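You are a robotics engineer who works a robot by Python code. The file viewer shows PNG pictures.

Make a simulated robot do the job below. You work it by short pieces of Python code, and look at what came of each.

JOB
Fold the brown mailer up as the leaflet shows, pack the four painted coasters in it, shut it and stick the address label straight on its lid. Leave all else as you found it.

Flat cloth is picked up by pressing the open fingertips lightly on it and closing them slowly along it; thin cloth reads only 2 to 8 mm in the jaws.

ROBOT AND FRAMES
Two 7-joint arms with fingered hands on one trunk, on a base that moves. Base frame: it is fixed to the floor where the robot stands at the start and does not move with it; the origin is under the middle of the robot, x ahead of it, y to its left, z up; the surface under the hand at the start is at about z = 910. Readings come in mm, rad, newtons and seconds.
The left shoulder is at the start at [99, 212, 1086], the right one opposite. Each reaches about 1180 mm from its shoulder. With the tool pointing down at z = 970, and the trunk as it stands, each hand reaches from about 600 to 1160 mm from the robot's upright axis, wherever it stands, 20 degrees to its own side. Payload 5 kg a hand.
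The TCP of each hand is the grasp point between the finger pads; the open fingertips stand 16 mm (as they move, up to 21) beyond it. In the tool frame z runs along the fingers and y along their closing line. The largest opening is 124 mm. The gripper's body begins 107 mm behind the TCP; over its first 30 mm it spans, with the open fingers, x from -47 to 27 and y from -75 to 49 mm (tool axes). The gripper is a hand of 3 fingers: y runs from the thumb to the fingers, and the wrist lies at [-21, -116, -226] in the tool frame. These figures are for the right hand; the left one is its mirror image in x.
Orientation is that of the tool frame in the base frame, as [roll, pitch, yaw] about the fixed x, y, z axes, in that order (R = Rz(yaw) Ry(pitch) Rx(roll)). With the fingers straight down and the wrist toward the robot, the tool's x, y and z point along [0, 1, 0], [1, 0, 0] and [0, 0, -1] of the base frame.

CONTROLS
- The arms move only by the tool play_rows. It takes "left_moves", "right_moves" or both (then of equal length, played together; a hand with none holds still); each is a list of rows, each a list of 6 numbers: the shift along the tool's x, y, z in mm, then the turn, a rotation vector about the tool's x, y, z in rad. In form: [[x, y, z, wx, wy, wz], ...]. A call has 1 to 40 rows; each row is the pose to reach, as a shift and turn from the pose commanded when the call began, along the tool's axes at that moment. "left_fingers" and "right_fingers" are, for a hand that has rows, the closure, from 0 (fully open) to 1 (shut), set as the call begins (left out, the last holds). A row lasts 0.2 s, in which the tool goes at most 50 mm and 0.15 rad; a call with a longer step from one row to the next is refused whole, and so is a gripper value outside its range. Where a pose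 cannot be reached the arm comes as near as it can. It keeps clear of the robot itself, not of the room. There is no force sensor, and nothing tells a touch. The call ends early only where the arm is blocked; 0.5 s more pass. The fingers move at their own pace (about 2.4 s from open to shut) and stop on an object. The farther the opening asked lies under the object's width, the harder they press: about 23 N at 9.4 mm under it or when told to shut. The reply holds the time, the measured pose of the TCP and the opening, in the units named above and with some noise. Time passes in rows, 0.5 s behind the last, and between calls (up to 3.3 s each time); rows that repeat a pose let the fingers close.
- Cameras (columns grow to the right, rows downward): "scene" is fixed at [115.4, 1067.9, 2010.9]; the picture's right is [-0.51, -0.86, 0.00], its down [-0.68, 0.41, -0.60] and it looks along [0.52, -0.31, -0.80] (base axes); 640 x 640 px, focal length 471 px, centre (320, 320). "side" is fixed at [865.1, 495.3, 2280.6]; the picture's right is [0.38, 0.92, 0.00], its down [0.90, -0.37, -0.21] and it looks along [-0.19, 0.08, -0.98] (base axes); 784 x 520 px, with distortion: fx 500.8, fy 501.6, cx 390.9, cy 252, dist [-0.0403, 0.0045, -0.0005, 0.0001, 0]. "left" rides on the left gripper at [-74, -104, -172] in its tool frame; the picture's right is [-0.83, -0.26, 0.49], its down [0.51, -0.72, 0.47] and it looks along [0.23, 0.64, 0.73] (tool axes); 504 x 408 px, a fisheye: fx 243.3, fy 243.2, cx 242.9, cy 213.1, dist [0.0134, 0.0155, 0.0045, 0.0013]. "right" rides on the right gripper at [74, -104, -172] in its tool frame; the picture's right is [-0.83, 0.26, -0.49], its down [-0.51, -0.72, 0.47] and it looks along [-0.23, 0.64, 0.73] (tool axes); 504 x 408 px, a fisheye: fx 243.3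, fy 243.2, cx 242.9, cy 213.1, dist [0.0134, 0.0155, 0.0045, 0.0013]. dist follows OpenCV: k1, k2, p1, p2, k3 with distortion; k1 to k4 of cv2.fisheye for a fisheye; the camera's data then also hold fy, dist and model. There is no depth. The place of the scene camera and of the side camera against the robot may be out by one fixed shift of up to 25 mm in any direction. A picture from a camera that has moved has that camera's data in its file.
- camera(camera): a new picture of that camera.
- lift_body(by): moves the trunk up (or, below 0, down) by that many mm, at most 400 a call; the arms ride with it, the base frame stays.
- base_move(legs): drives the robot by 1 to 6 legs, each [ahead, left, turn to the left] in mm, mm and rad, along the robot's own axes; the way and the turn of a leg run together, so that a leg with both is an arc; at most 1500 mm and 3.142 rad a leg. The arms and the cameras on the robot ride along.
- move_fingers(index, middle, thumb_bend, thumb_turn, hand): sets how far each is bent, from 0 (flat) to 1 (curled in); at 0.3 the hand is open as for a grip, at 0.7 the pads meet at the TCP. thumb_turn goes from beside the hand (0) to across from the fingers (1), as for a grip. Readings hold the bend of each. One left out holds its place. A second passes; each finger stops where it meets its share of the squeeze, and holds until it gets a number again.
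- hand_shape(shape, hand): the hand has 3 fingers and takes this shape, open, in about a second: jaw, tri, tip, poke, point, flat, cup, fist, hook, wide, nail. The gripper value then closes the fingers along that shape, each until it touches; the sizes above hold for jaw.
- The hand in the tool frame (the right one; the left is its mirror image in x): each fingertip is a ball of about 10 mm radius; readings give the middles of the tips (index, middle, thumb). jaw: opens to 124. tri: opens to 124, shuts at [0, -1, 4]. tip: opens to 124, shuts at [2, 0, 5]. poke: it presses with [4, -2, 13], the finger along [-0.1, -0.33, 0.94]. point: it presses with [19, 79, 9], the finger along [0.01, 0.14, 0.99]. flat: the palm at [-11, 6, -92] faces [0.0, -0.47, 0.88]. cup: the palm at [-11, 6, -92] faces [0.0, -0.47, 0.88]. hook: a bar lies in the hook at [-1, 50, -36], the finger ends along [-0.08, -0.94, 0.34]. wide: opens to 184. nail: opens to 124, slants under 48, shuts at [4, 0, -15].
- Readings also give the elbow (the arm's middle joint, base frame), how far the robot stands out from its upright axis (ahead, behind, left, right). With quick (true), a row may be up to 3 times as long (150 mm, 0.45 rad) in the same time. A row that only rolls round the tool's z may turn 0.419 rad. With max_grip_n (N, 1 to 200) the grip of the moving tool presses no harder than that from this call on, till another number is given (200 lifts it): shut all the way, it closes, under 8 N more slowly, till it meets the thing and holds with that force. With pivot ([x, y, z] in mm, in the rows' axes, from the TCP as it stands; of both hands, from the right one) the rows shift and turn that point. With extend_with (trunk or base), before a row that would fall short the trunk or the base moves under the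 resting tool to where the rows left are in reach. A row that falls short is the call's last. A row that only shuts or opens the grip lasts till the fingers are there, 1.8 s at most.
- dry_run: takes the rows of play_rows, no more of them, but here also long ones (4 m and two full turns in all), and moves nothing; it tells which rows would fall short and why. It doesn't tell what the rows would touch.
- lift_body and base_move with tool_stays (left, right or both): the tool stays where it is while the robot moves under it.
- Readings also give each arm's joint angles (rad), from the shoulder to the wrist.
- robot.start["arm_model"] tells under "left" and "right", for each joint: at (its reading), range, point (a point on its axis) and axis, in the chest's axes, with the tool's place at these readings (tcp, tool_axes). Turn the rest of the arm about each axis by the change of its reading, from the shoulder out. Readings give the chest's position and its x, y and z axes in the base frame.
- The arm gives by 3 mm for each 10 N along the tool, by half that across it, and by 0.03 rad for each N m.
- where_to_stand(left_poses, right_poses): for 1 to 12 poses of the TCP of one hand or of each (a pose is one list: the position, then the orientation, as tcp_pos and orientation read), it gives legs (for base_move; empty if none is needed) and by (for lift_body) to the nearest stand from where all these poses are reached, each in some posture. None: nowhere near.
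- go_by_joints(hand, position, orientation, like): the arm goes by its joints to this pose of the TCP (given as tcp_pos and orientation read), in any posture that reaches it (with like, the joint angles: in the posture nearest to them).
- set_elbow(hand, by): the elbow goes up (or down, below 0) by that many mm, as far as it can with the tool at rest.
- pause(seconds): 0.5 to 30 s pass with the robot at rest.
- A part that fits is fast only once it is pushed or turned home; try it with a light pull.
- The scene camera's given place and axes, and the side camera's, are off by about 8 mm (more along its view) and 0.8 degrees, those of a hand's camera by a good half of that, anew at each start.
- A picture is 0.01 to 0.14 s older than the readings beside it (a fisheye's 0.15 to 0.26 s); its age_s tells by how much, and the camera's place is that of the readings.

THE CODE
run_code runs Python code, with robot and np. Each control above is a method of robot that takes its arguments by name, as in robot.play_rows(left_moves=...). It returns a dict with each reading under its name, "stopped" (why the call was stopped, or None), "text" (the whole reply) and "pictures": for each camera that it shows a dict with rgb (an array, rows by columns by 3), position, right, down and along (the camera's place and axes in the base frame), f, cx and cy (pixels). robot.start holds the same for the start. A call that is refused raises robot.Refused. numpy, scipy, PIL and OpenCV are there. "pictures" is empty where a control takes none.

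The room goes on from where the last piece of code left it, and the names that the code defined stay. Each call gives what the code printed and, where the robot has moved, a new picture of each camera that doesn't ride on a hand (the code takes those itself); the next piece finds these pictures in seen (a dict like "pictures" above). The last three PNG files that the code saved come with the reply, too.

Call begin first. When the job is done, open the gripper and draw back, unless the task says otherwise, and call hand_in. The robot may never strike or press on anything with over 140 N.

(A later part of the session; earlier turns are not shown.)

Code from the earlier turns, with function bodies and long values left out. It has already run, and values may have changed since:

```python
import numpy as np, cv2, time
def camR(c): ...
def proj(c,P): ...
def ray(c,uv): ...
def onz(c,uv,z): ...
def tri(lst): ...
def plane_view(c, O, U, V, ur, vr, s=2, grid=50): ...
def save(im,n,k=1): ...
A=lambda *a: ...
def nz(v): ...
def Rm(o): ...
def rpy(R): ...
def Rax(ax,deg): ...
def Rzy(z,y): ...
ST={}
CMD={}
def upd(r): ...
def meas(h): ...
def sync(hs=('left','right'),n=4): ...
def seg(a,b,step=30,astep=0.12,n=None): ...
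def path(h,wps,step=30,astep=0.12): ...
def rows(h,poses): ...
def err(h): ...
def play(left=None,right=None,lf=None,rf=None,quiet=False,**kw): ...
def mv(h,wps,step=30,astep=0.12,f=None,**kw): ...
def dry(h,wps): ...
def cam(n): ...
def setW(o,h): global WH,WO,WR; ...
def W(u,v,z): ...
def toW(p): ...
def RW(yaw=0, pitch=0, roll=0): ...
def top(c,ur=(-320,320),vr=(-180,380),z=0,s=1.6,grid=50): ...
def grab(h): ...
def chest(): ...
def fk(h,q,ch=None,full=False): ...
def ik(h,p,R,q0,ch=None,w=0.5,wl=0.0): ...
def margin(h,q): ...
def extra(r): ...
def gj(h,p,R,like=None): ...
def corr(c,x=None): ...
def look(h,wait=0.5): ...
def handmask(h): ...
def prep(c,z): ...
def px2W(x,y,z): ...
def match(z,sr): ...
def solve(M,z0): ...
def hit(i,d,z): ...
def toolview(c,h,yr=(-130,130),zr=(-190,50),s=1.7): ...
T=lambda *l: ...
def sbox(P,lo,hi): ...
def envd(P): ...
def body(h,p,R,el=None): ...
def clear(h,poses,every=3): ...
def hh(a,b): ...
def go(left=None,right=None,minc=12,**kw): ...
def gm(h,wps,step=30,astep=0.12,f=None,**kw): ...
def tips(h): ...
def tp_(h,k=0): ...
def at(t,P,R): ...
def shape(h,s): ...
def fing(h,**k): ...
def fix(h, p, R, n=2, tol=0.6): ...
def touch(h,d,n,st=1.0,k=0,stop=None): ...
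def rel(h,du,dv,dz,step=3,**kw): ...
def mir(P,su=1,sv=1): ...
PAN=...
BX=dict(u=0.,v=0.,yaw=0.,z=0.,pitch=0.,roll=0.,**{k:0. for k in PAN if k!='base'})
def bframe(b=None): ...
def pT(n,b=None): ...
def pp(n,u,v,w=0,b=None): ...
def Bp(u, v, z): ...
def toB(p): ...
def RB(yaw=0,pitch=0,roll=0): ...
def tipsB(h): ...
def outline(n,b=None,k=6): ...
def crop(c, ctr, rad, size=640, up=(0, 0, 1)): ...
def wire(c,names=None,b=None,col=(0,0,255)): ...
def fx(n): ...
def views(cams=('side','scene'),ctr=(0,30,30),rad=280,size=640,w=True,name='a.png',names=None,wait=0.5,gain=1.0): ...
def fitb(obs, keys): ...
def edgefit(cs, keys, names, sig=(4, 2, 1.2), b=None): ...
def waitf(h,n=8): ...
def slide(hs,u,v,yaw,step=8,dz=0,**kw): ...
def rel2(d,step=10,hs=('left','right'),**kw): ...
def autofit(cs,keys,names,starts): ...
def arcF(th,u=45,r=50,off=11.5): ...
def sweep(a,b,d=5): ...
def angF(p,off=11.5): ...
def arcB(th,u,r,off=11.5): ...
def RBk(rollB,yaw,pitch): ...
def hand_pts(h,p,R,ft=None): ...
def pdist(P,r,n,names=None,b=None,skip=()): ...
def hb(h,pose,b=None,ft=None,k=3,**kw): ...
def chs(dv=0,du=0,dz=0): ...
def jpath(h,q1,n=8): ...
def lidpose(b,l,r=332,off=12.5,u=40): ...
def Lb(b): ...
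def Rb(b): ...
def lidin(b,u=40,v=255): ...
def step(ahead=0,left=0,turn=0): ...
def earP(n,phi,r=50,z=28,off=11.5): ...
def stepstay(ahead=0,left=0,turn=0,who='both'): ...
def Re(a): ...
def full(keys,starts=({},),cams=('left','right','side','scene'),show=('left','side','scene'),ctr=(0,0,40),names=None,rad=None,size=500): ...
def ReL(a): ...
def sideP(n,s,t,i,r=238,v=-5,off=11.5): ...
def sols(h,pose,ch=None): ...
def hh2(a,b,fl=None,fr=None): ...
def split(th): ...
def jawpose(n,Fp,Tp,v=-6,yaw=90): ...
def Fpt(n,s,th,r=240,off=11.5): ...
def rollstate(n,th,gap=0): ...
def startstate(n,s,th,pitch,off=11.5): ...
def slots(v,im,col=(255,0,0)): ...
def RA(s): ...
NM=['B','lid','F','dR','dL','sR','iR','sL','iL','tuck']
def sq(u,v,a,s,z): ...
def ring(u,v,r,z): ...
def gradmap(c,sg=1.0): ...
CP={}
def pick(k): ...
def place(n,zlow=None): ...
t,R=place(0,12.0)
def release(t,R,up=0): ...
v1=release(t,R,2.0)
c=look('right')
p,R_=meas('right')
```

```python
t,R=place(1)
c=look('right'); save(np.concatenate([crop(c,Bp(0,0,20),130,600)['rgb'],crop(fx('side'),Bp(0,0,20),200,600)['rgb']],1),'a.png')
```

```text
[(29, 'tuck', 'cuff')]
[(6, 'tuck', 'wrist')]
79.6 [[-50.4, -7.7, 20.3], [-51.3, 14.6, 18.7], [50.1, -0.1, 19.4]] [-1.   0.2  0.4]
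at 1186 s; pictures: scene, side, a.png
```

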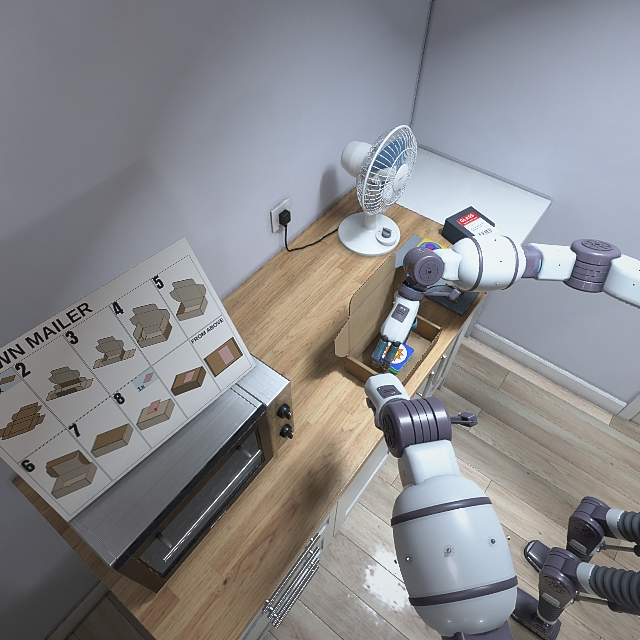

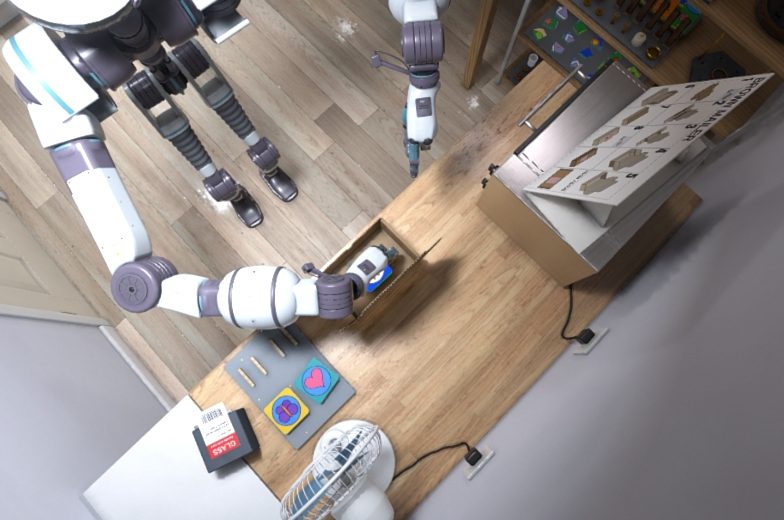

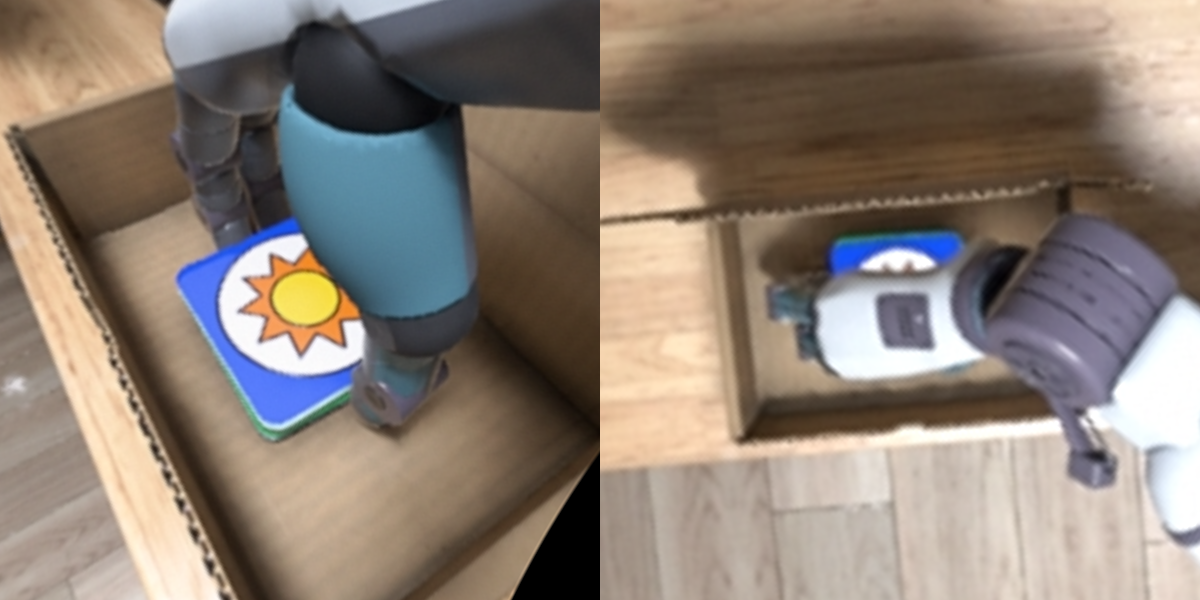

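```python
v=release(t,R)
pick('heart')
c=look('right'); save(np.concatenate([v['rgb'],crop(c,meas('right')[0],110,450)['rgb']],1),'a.png')
```

```text
100.9
fix [0.4 0.7 0.3] [[-27.5, 58.3, 24.5], [-3.9, 65.3, 25.2], [15.4, -60.7, 26.0]]
grip 80.5 [[-24.8, 46.3, 24.4], [0.2, 53.6, 24.7], [11.1, -47.2, 25.6]]
lifted 80.5
at 1211 s; pictures: scene, side, a.png
```

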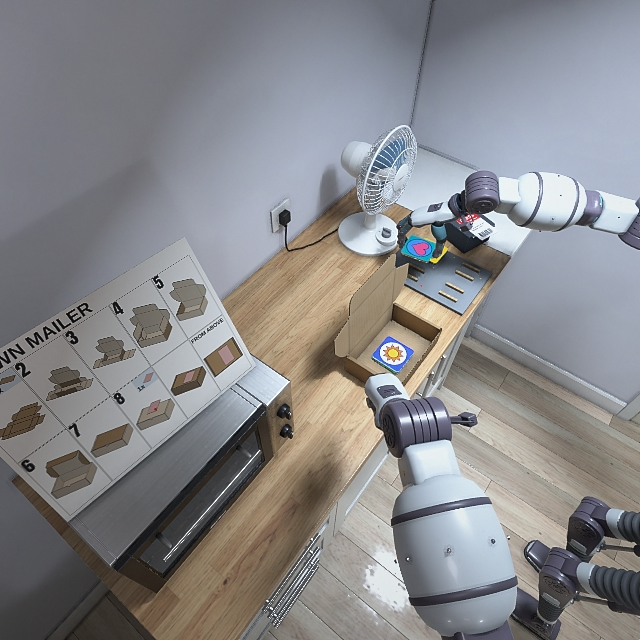

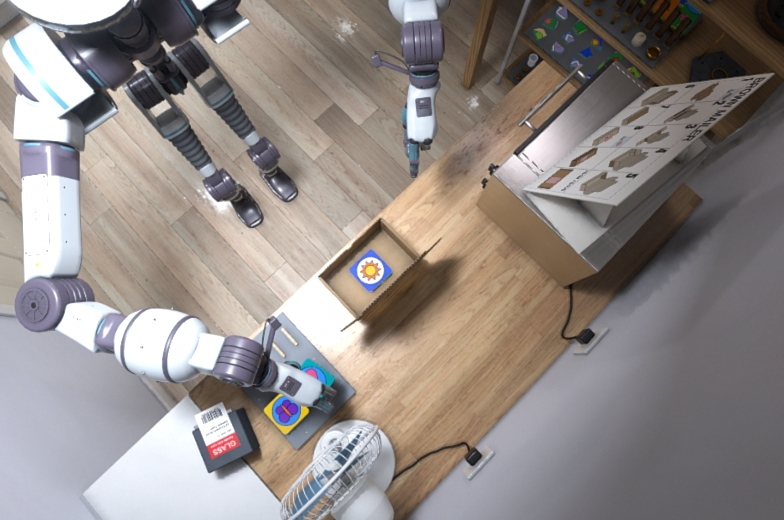

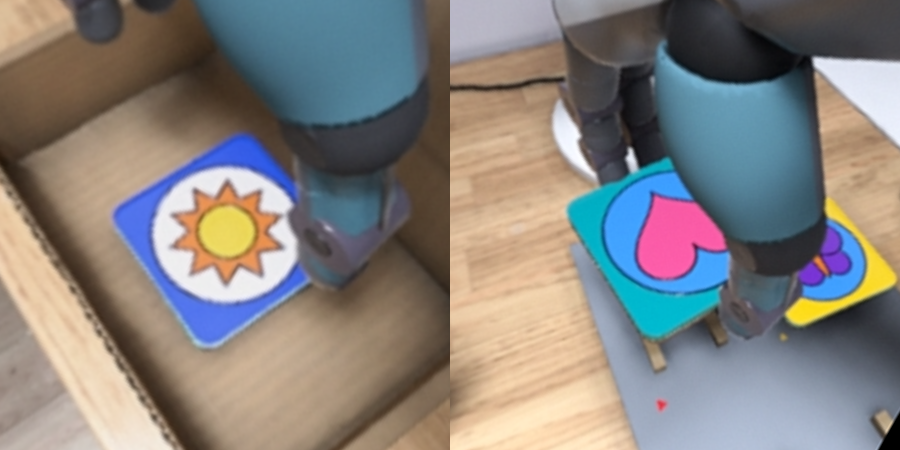

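```python
tt=A(-1.5,0,4.2)
gm('right',[at(tt,W(325,-60,122),RW(20))],step=20,quiet=True)
t,R=place(2)
c=look('right'); save(np.concatenate([crop(c,Bp(0,0,20),130,600)['rgb'],crop(fx('scene'),Bp(0,0,20),200,600)['rgb']],1),'a.png')
```

```text
[(29, 'tuck', 'cuff')]
[(8, 'tuck', 'wrist')]
80.5 [[-48.4, -6.9, 28.0], [-48.9, 18.3, 27.8], [52.1, 0.8, 28.9]] [ 1.4 -0.6 -0.4]
at 1224 s; pictures: scene, side, a.png
```

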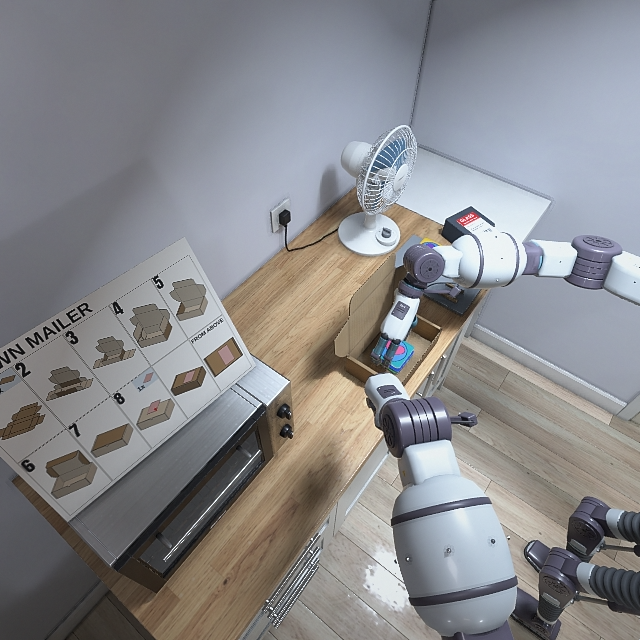

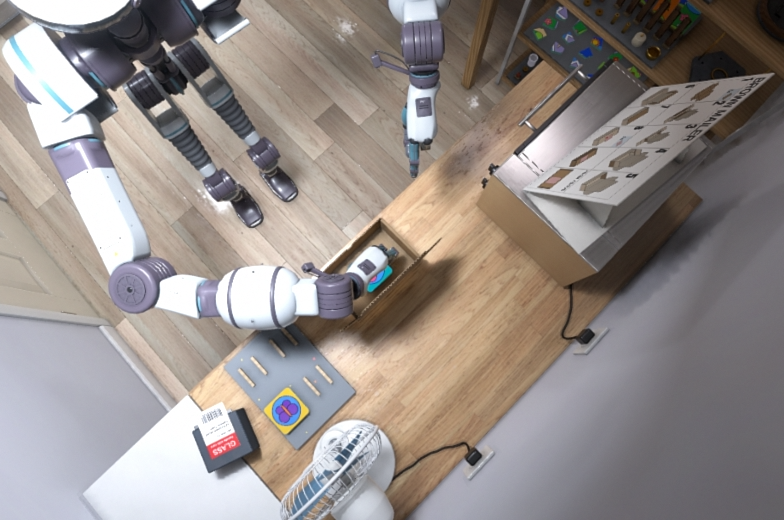

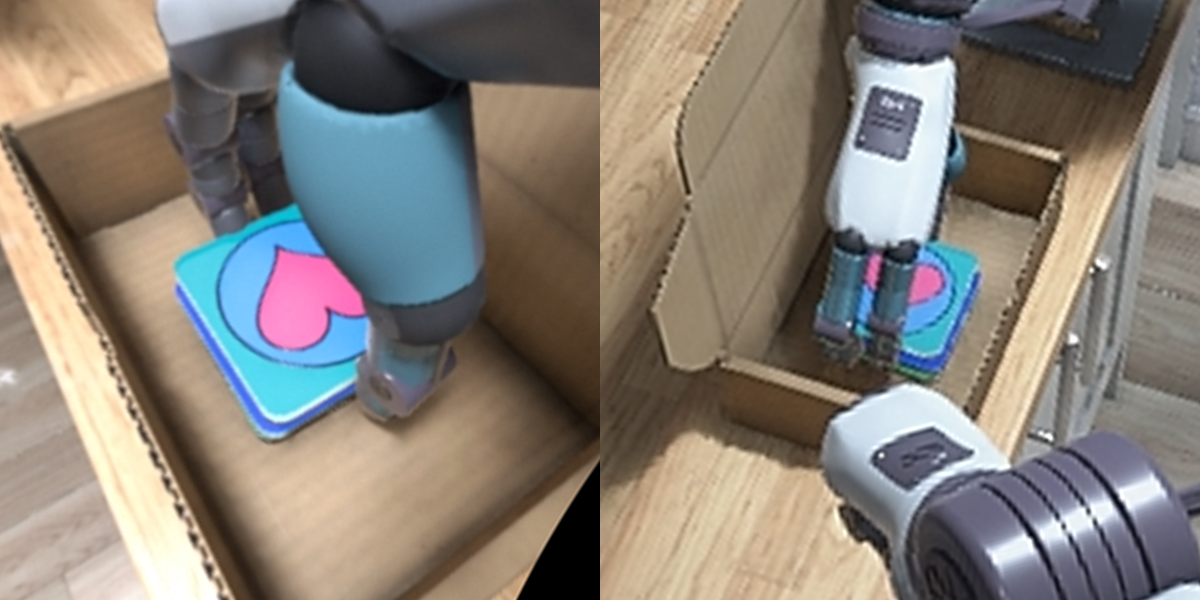

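```python
v=release(t,R)
gm('right',[at(tt,W(380,-50,122),RW(12))],step=25,quiet=True)
pick('butterfly')
c=look('right'); save(np.concatenate([v['rgb'],crop(c,meas('right')[0],110,450)['rgb']],1),'a.png')
```

```text
99.1
fix [ 0.8 -0.8  1. ] [[-16.2, 61.8, 24.8], [9.0, 65.4, 26.2], [5.4, -63.4, 27.4]]
grip 79.9 [[-13.8, 49.9, 25.2], [10.6, 52.7, 24.9], [3.8, -49.6, 27.0]]
lifted 79.9
at 1249 s; pictures: scene, side, a.png
```

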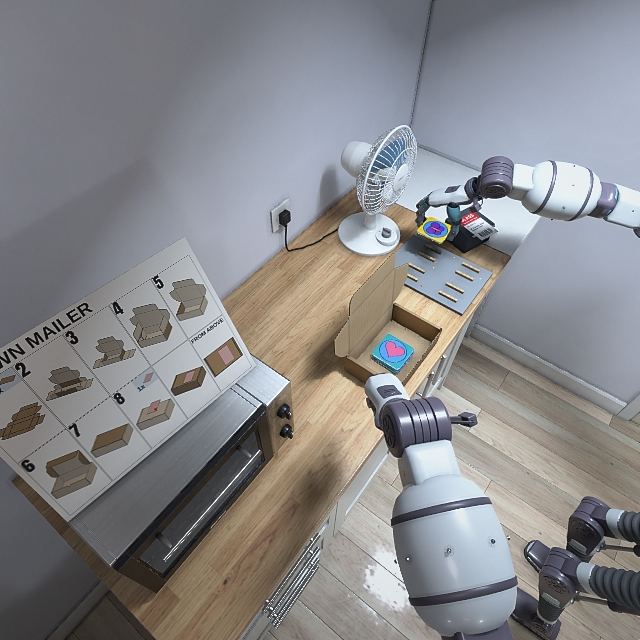

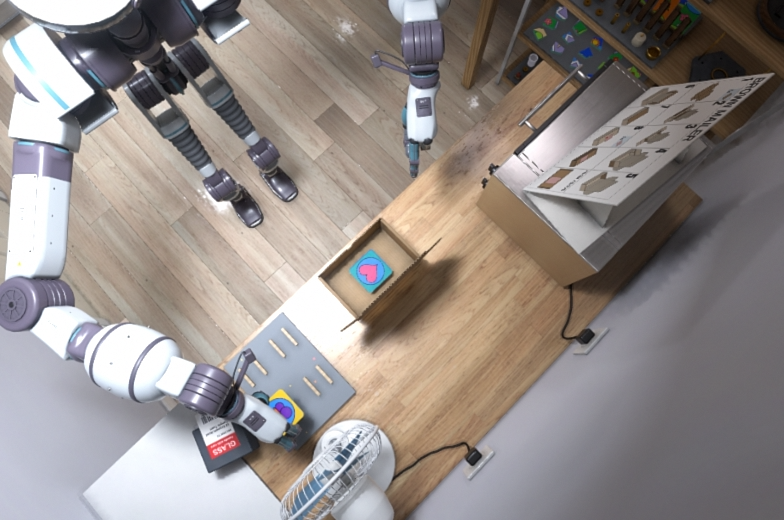

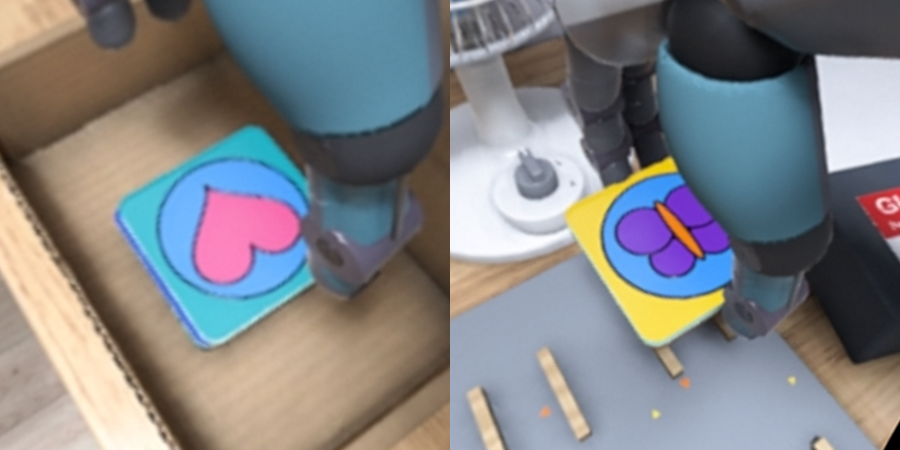

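```python
gm('right',[at(tt,W(380,-60,122),RW(15))],step=20,quiet=True)
t,R=place(3)
c=look('right'); save(np.concatenate([crop(c,Bp(0,0,20),130,600)['rgb'],crop(fx('left'),Bp(0,0,20),150,600)['rgb']],1),'a.png')
```

```text
[(29, 'tuck', 'cuff')]
[(9, 'tuck', 'wrist')]
79.8 [[-51.4, -8.7, 36.9], [-52.2, 16.1, 37.0], [49.0, 0.9, 38.5]] [-0.5  1.  -0.8]
at 1262 s; pictures: scene, side, a.png
```

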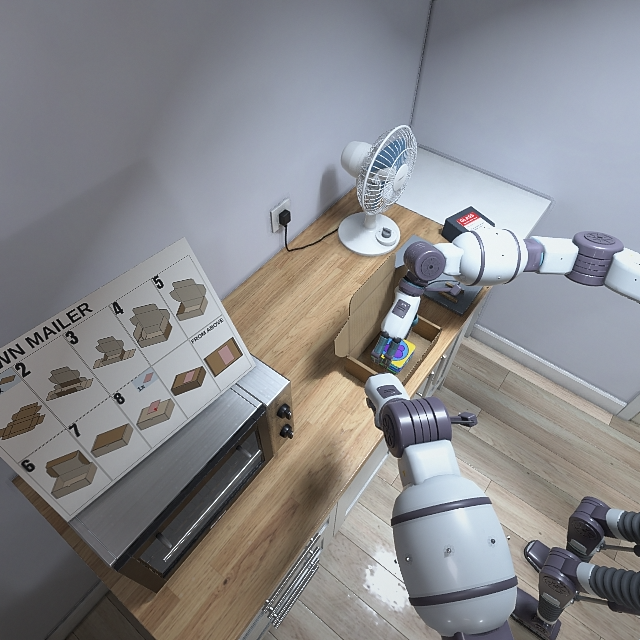

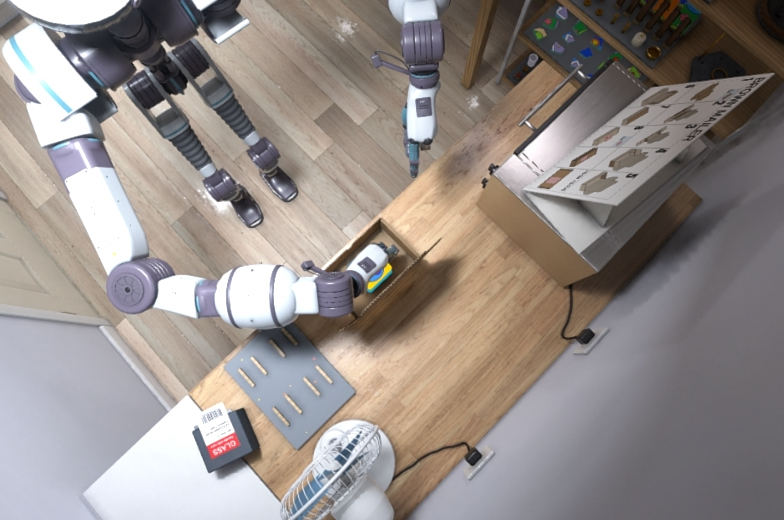

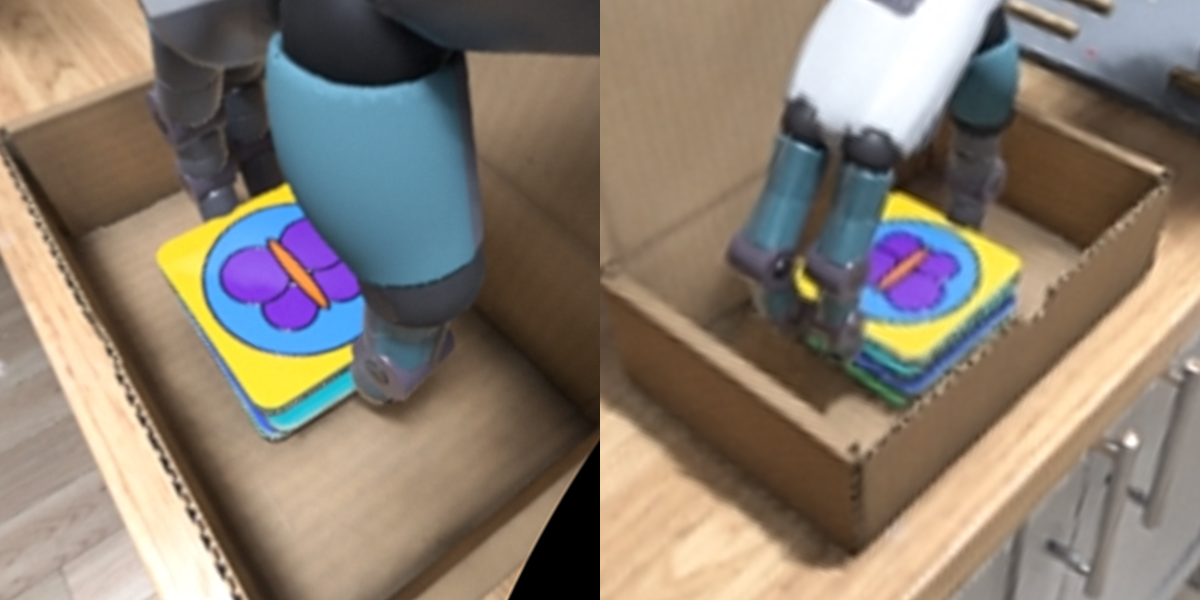

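```python
v=release(t,R)
print(NM)
full(['u','v','yaw','B','lid','dR','dL','tuck'],names=['F','sR','sL','lid','tuck','dR','dL'],show=('left','right','scene'),ctr=(0,30,110),rad={'left':220,'right':220,'side':260,'scene':260},size=600)
lf=fx('scene'); save(crop(lf,W(-520,130,380),300,1100)['rgb'],'b.png')
```

```text
100.6
['B', 'lid', 'F', 'dR', 'dL', 'sR', 'iR', 'sL', 'iL', 'tuck']
{'u': 42.2, 'v': -65.7, 'yaw': 5.9, 'B': 89.8, 'lid': -5.8, 'dR': 7.8, 'dL': -2.4, 'tuck': 3.7} 1.18
at 1274 s; pictures: scene, side, a.png, b.png
```

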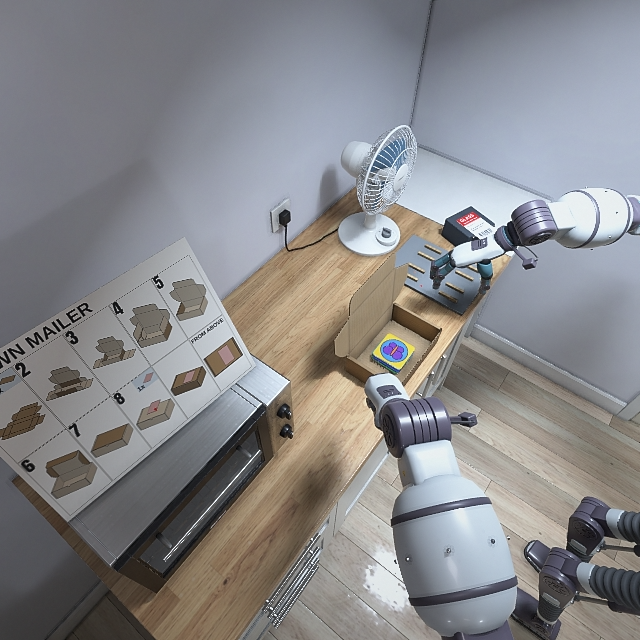

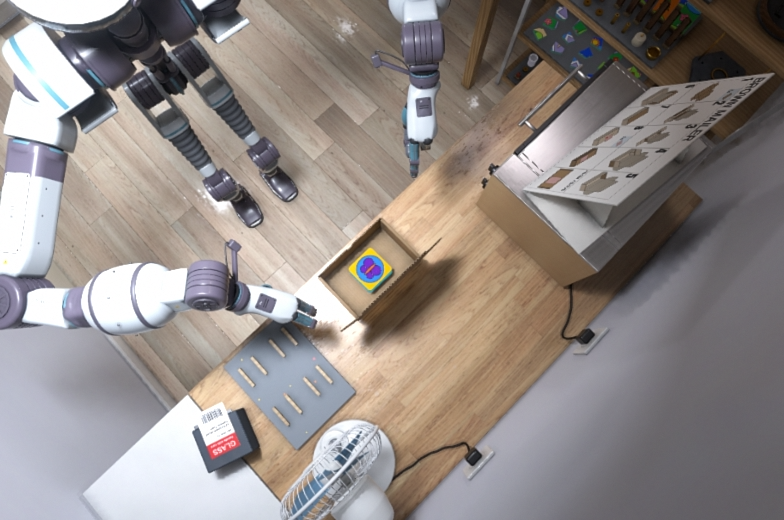

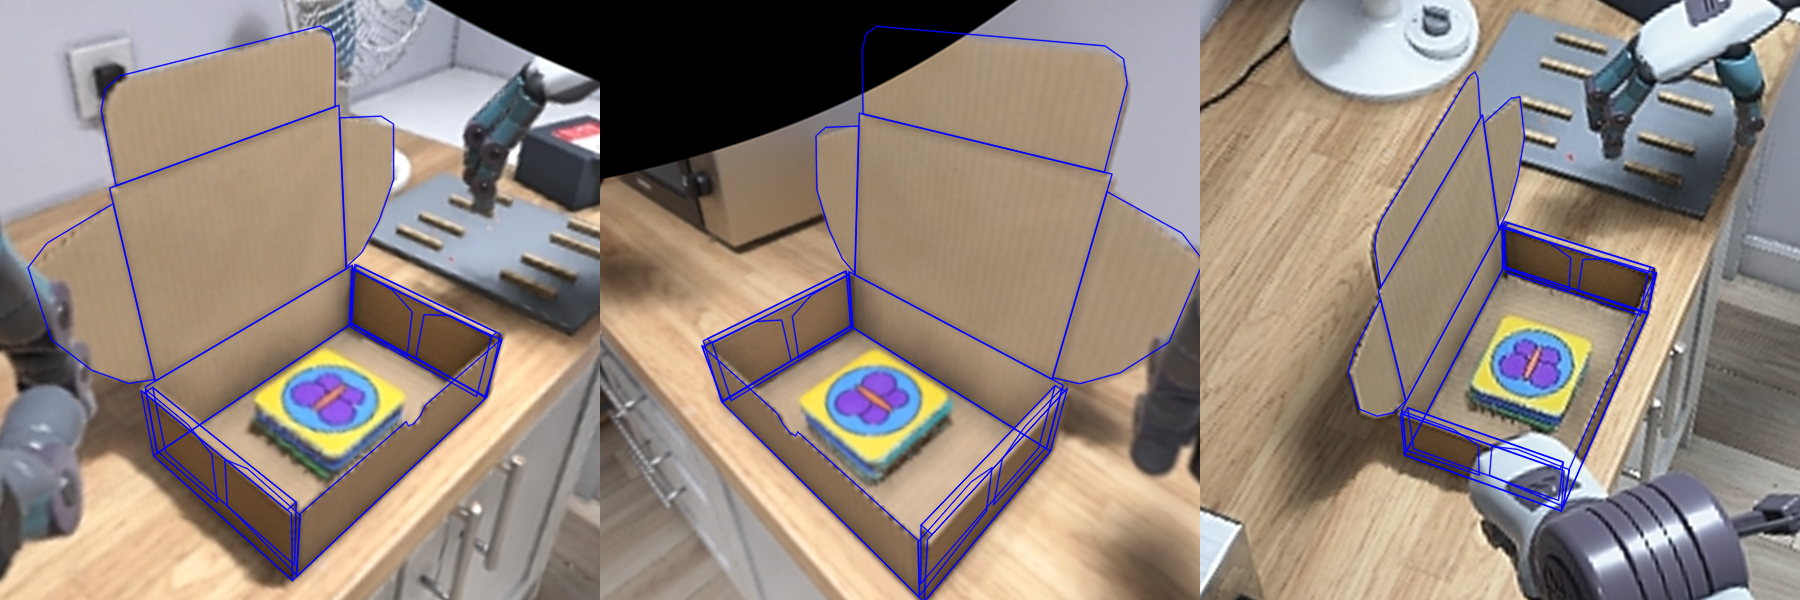

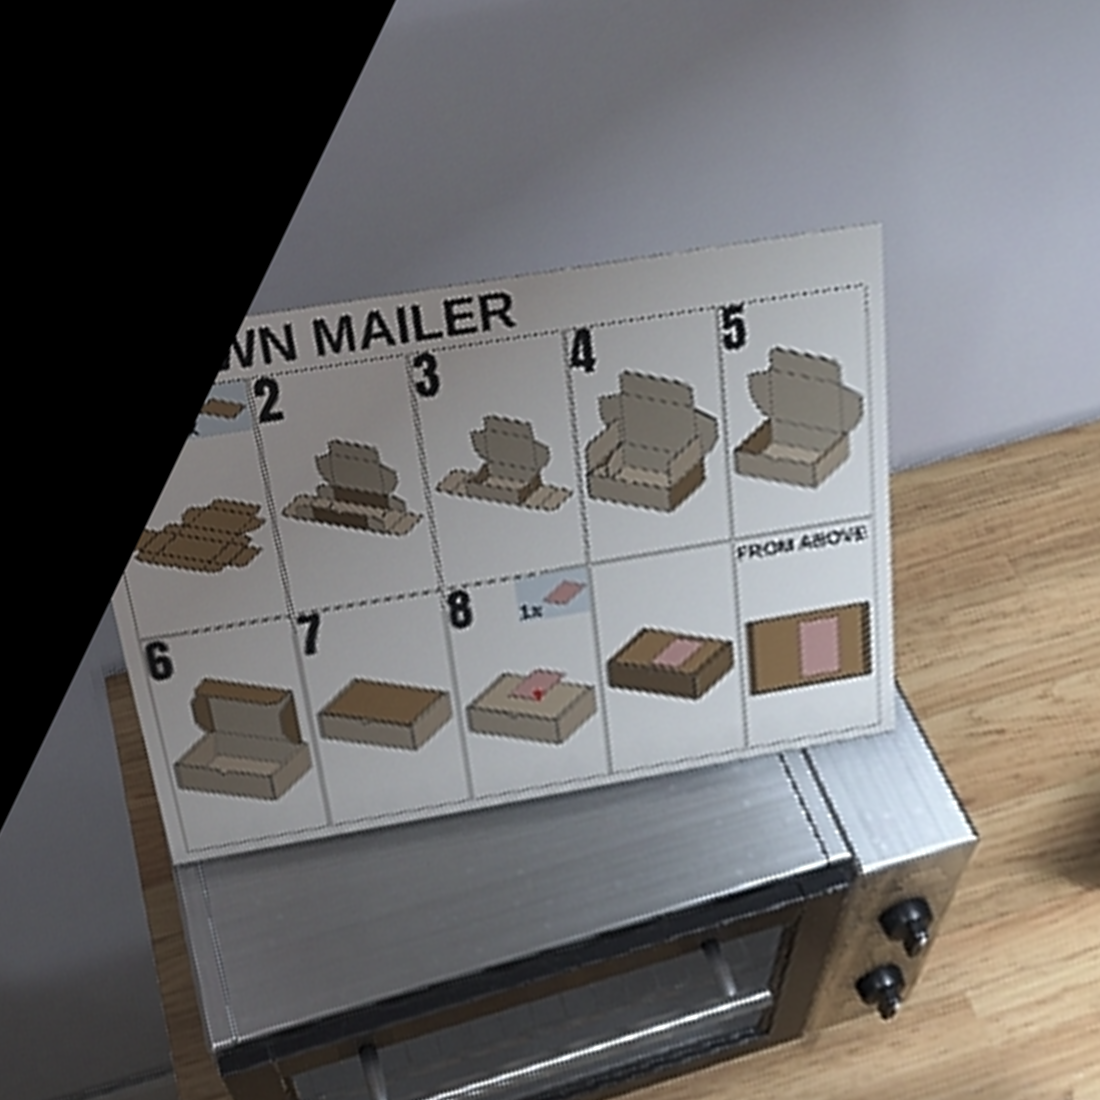

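```python
print(toW(chest()[0]).round(), ST['left_joint angles'], ST['right_joint angles'], toB(meas('left')[0]).round(), toB(meas('right')[0]).round())
JAW={'right':np.array([[8,10,5],[-16,10,5],[0,-11,4.]]),'left':np.array([[-8,10,5],[16,10,5],[0,-11,4.]])}
def jawft(h,w):
    f=JAW[h].copy(); f[:2,1]+=w/2; f[2,1]-=w/2; return f
PT={'right':np.array([[19,77.5,0],[-14,20,-40],[22.5,37,-32.]]),'left':np.array([[-19,77.5,0],[14,20,-40],[-22.5,37,-32.]])}
print(ST['left_fingertips'])
def dustP(n,th,d=47,s=100,off=11.5,**b):
    sg=1 if n=='R' else -1
    return pp('d'+n,sg*(104.5+d),142.5+s,-off,dict(BX,**{'d'+n:th},**b))
for pit in (-6,0,8):
    Pl=at(A(0,0,4.5),pp('lid',20,142.5+134),RB(0,pit))
    q,e=ik('left',*Pl,np.array(ST['left_joint angles']),w=1,wl=1)
    print(pit,hb('left',Pl,ft=jawft('left',2),skip=('idx_tip','mid_tip','thb_tip'),k=4),q.round(2),round(e,1),margin('left',q).min().round(2),clear('left',[Pl]))
Pl=at(A(0,0,4.5),pp('lid',20,142.5+134),RB(0,0))
for yaw in (45,60,75):
  for th in (0,30,60,90,105):
    Pr=at(PT['right'][0],dustP('R',th),RB(yaw,5))
    print(yaw,th,hb('right',Pr,{'dR':th},ft=PT['right'],skip=('idx_tip',),k=2),hh(Pl,Pr),clear('right',[Pr]))
```

```text
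[ 150. -788.  382.] [1.913, 1.449, -1.34, 2.07, 1.574, -1.079, 0.12] [1.735, 0.853, -1.288, 1.929, 1.14, -1.154, 0.546] [-281. -118.  221.] [215. -55. 140.]
[[-17.7, 77.6, -0.2], [14.2, -8.8, -68.4], [-23.1, 37.0, -32.3]]
-6 [(6, 'tuck', 'idx8'), (7, 'lid', 'idx8'), (67, 'dR', 'idx8'), (101, 'dL', 'mid8')] [ 2.03  0.59 -1.5   1.54  1.14 -1.4   1.07] 0.0 0.6 ((195, 'fan', 'knuckle', 0), 0.0, 0.6)
0 [(4, 'tuck', 'idx8'), (5, 'lid', 'idx8'), (67, 'dR', 'idx8'), (101, 'dL', 'mid8')] [ 1.99  0.62 -1.47  1.62  1.01 -1.39  1.13] 0.0 0.62 ((199, 'fan', 'knuckle', 0), 0.0, 0.62)
8 [(1, 'tuck', 'idx8'), (4, 'lid', 'idx8'), (67, 'dR', 'idx8'), (101, 'dL', 'mid8')] [ 1.93  0.65 -1.42  1.72  0.83 -1.39  1.2 ] 0.0 0.62 ((204, 'knob', 'arm', 0), 0.0, 0.62)
45 0 [(-4, 'dR', 'idx8'), (38, 'lid', 'idx8')] (129, 'cam', 'palm') ((118, 'fan', 'knuckle', 0), 0.0, 0.95)
45 30 [(-2, 'dR', 'idx8'), (39, 'lid', 'idx8')] (119, 'cam', 'palm') ((143, 'fan', 'knuckle', 0), 0.0, 0.9)
45 60 [(0, 'dR', 'idx8'), (40, 'lid', 'idx8')] (103, 'cam', 'palm') ((166, 'fan', 'knuckle', 0), 0.0, 0.83)
45 90 [(2, 'dR', 'idx8'), (39, 'lid', 'idx8')] (85, 'cam', 'palm') ((182, 'fan', 'knuckle', 0), 0.0, 0.78)
45 105 [(2, 'dR', 'idx8'), (37, 'lid', 'mid5')] (77, 'cam', 'palm') ((187, 'fan', 'knuckle', 0), 0.0, 0.78)
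60 0 [(-3, 'dR', 'idx8'), (38, 'lid', 'idx8')] (142, 'palm', 'knuckle') ((104, 'fan', 'knuckle', 0), 0.0, 0.81)
60 30 [(-2, 'dR', 'idx8'), (39, 'lid', 'idx8')] (131, 'cam', 'palm') ((128, 'fan', 'knuckle', 0), 0.0, 0.82)
60 60 [(0, 'dR', 'idx8'), (39, 'lid', 'idx8')] (113, 'cam', 'palm') ((151, 'fan', 'knuckle', 0), 0.0, 0.84)
60 90 [(2, 'dR', 'idx8'), (36, 'lid', 'mid5')] (94, 'cam', 'palm') ((168, 'fan', 'knuckle', 0), 0.0, 0.86)
60 105 [(2, 'dR', 'idx8'), (28, 'lid', 'mid5')] (85, 'cam', 'palm') ((173, 'fan', 'knuckle', 0), 0.0, 0.86)
75 0 [(-3, 'dR', 'idx8'), (38, 'lid', 'idx8')] (143, 'palm', 'knuckle') ((77, 'fan', 'wrist', 0), 0.0, 0.62)
75 30 [(-1, 'dR', 'idx8'), (39, 'lid', 'idx8')] (140, 'cam', 'knuckle') ((102, 'fan', 'wrist', 0), 0.0, 0.64)
75 60 [(1, 'dR', 'idx8'), (39, 'lid', 'idx8')] (122, 'cam', 'palm') ((123, 'fan', 'wrist', 0), 0.0, 0.66)
75 90 [(2, 'dR', 'idx8'), (27, 'lid', 'mid5')] (101, 'cam', 'palm') ((135, 'fan', 'wrist', 0), 0.0, 0.68)
75 105 [(2, 'dR', 'idx8'), (19, 'lid', 'mid5')] (93, 'cam', 'palm') ((137, 'fan', 'wrist', 0), 0.0, 0.69)
at 1274 s; pictures: none, as the robot has not moved
```

```python
gm('right',[(Bp(290,-40,200),RB(45,5))],quiet=True)
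shape('right','point'); shape('left','jaw'); waitf('left')
Rl=RB(0,-2); tj=A(0,0,4.5)
top_=pp('tuck',15,351)
gm('left',[(Bp(-150,-20,330),RB(-10,10)),at(tj,top_+A(0,0,35),Rl)],f=1-50/124,max_grip_n=200)
waitf('left'); print(tipsB('left'),toB(top_))
full([],show=('left','right','scene'),ctr=(0,70,200),rad={'left':160,'right':200,'side':260,'scene':260},size=600)
```

```text
left t 1282.6 err [ 1.8 -5.1 -0.8] [ 0.1  0.1 -0. ] w 48.6 q [ 2.1   0.57 -1.38  1.52  1.13 -1.52  1.02] elb [ 248.  760. 1336.]
[[ 28.7 126.  310.1]
 [  5.7 126.3 311. ]
 [ 20.7  55.3 313. ]] [ 15.          92.36475785 277.15838422]
at 1284 s; pictures: scene, side, a.png
```

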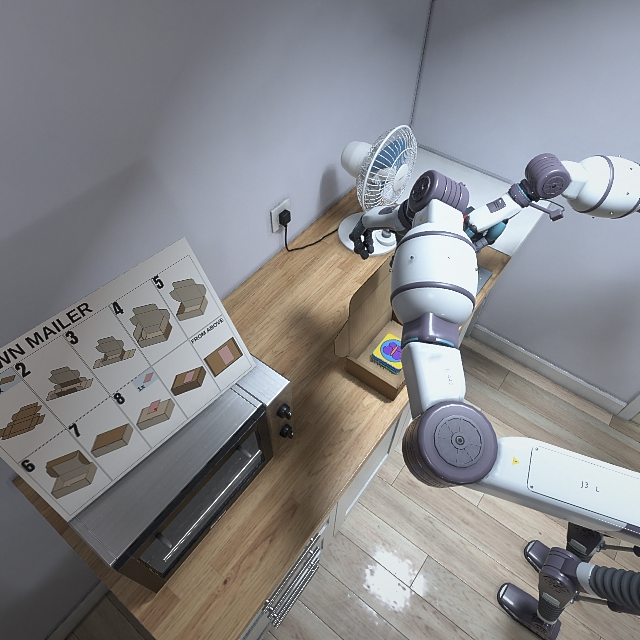

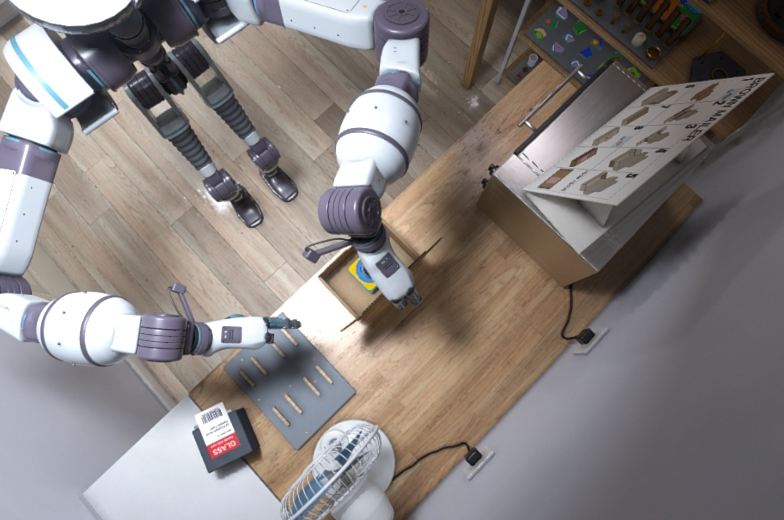

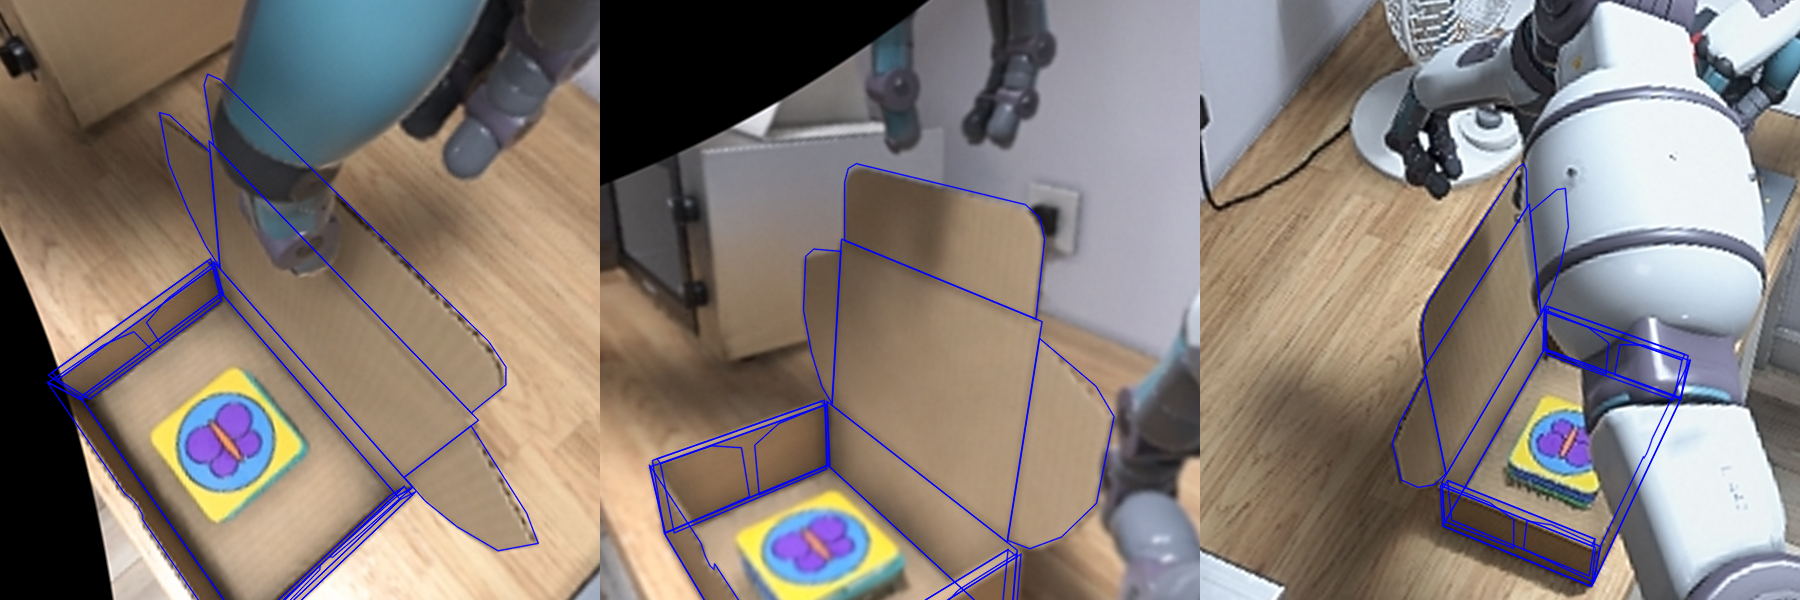

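```python
Pl=at(tj,pp('lid',15,142.5+135),Rl)
gm('left',[Pl],step=10,quiet=True); print(fix('left',*Pl).round(1))
play(lf=1.0,max_grip_n=25); waitf('left',3); print(ST['left_gripper_width'],tipsB('left'),toB(pp('lid',15,142.5+135)))
tr=tp_('right'); print(tr)
Rr=RB(68,5)
w1=at(tr,Bp(215,125,175),Rr); w2=at(tr,dustP('R',BX['dR'],off=26),Rr)
P=path('right',[w1,w2],step=20); print(min(hb('right',x,k=1) for x in P))
go(right=P); fix('right',*w2)
full([],show=('left','right','side'),ctr=(80,70,150),rad={'left':200,'right':200,'side':260,'scene':260},size=600)
```

```text
[-1.4  0.8  1.4]
left t 1290.5 err [-1.5  0.9  1.1] [-0.1 -0.4 -0.2] w 0.1 q [ 1.97  0.62 -1.43  1.6   1.03 -1.41  1.09] elb [ 237.  773. 1281.]
0.1 [[ 20.8  94.7 204. ]
 [ -1.8  95.  202.9]
 [ 13.6  77.6 205.3]] [ 15.          88.73918777 203.76832932]
[19.4 77.4 -0.2]
[(12, 'dR', 'idx7')]
right t 1294.5 err [-0.9 -0.  -0.2] [-0.2  0.1  0. ] w 118.9 q [ 1.78  0.57 -1.18  1.17  1.81 -1.23 -0.79] elb [ 491.  -91. 1213.]
at 1296 s; pictures: scene, side, a.png
```

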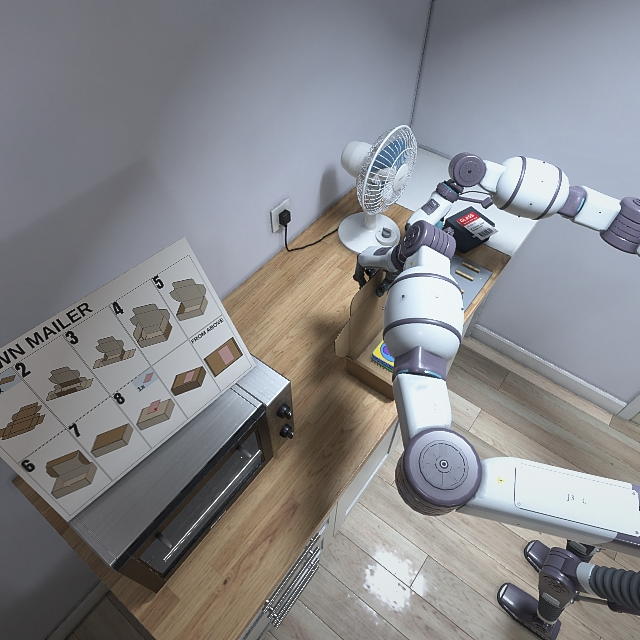

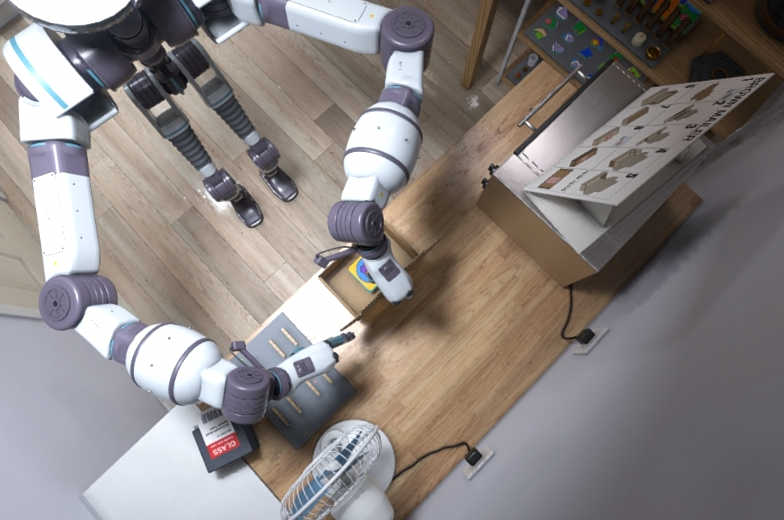

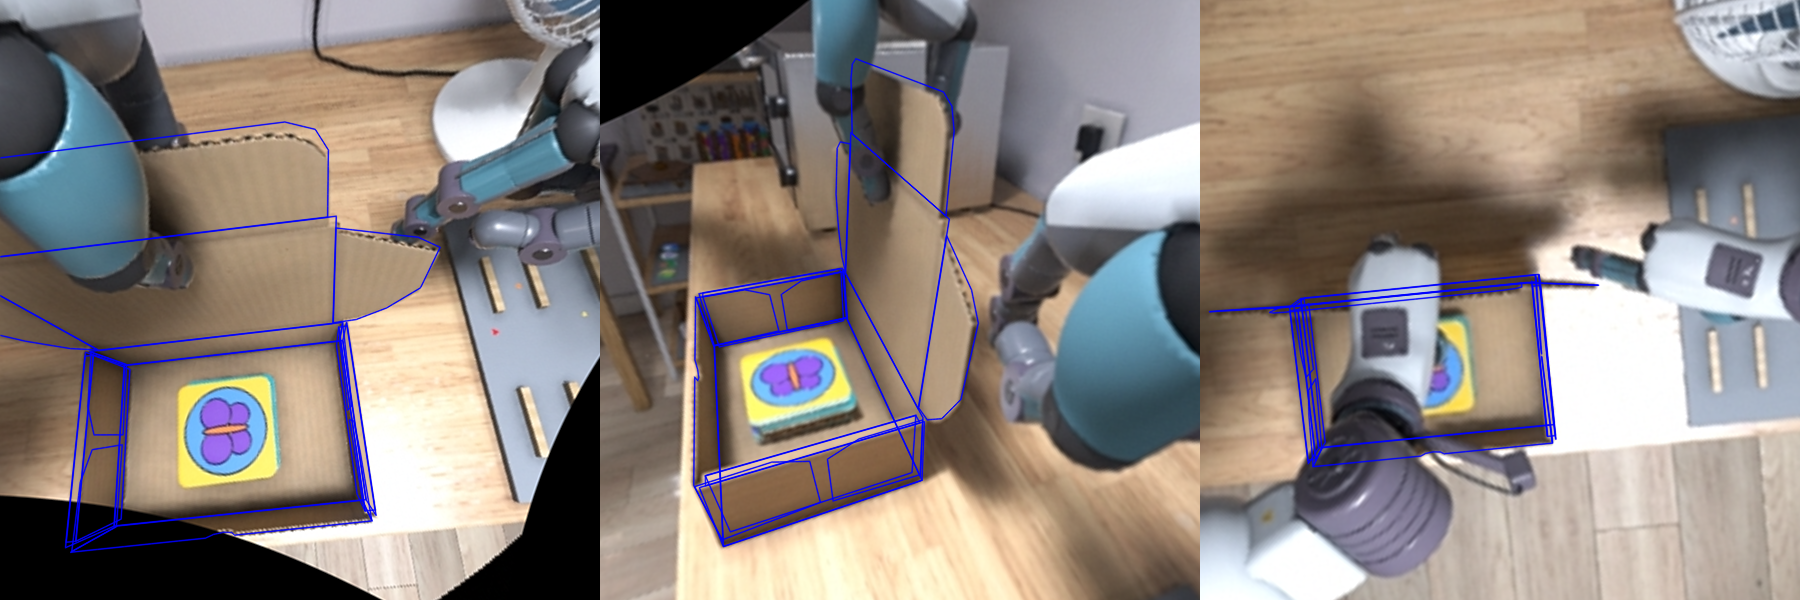

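```python
BX['lid']=-5.0
mv('left',[(CMD['left'][0]+A(0,0,-3.5),None)],quiet=True)
P=[at(tr,dustP('R',BX['dR'],off=18),Rr)]+[at(tr,dustP('R',th),Rr) for th in sweep(BX['dR'],55,5)]
go(right=P); BX['dR']=55
full(['u','v','yaw','dR','lid'],names=['F','sR','sL','lid','dR'],show=('left','right','side'),ctr=(60,50,130),rad={'left':200,'right':200,'side':260,'scene':260},size=600)
```

```text
right t 1299.3 err [-0.4  1.2 -1.2] [ 0.1  0.4 -0.4] w 118.9 q [ 1.75  0.66 -1.19  1.4   1.78 -1.18 -0.65] elb [ 474. -136. 1204.]
{'u': 40.7, 'v': -66.2, 'yaw': 3.6, 'dR': 49.3, 'lid': -4.2} 1.055
at 1300 s; pictures: scene, side, a.png
```

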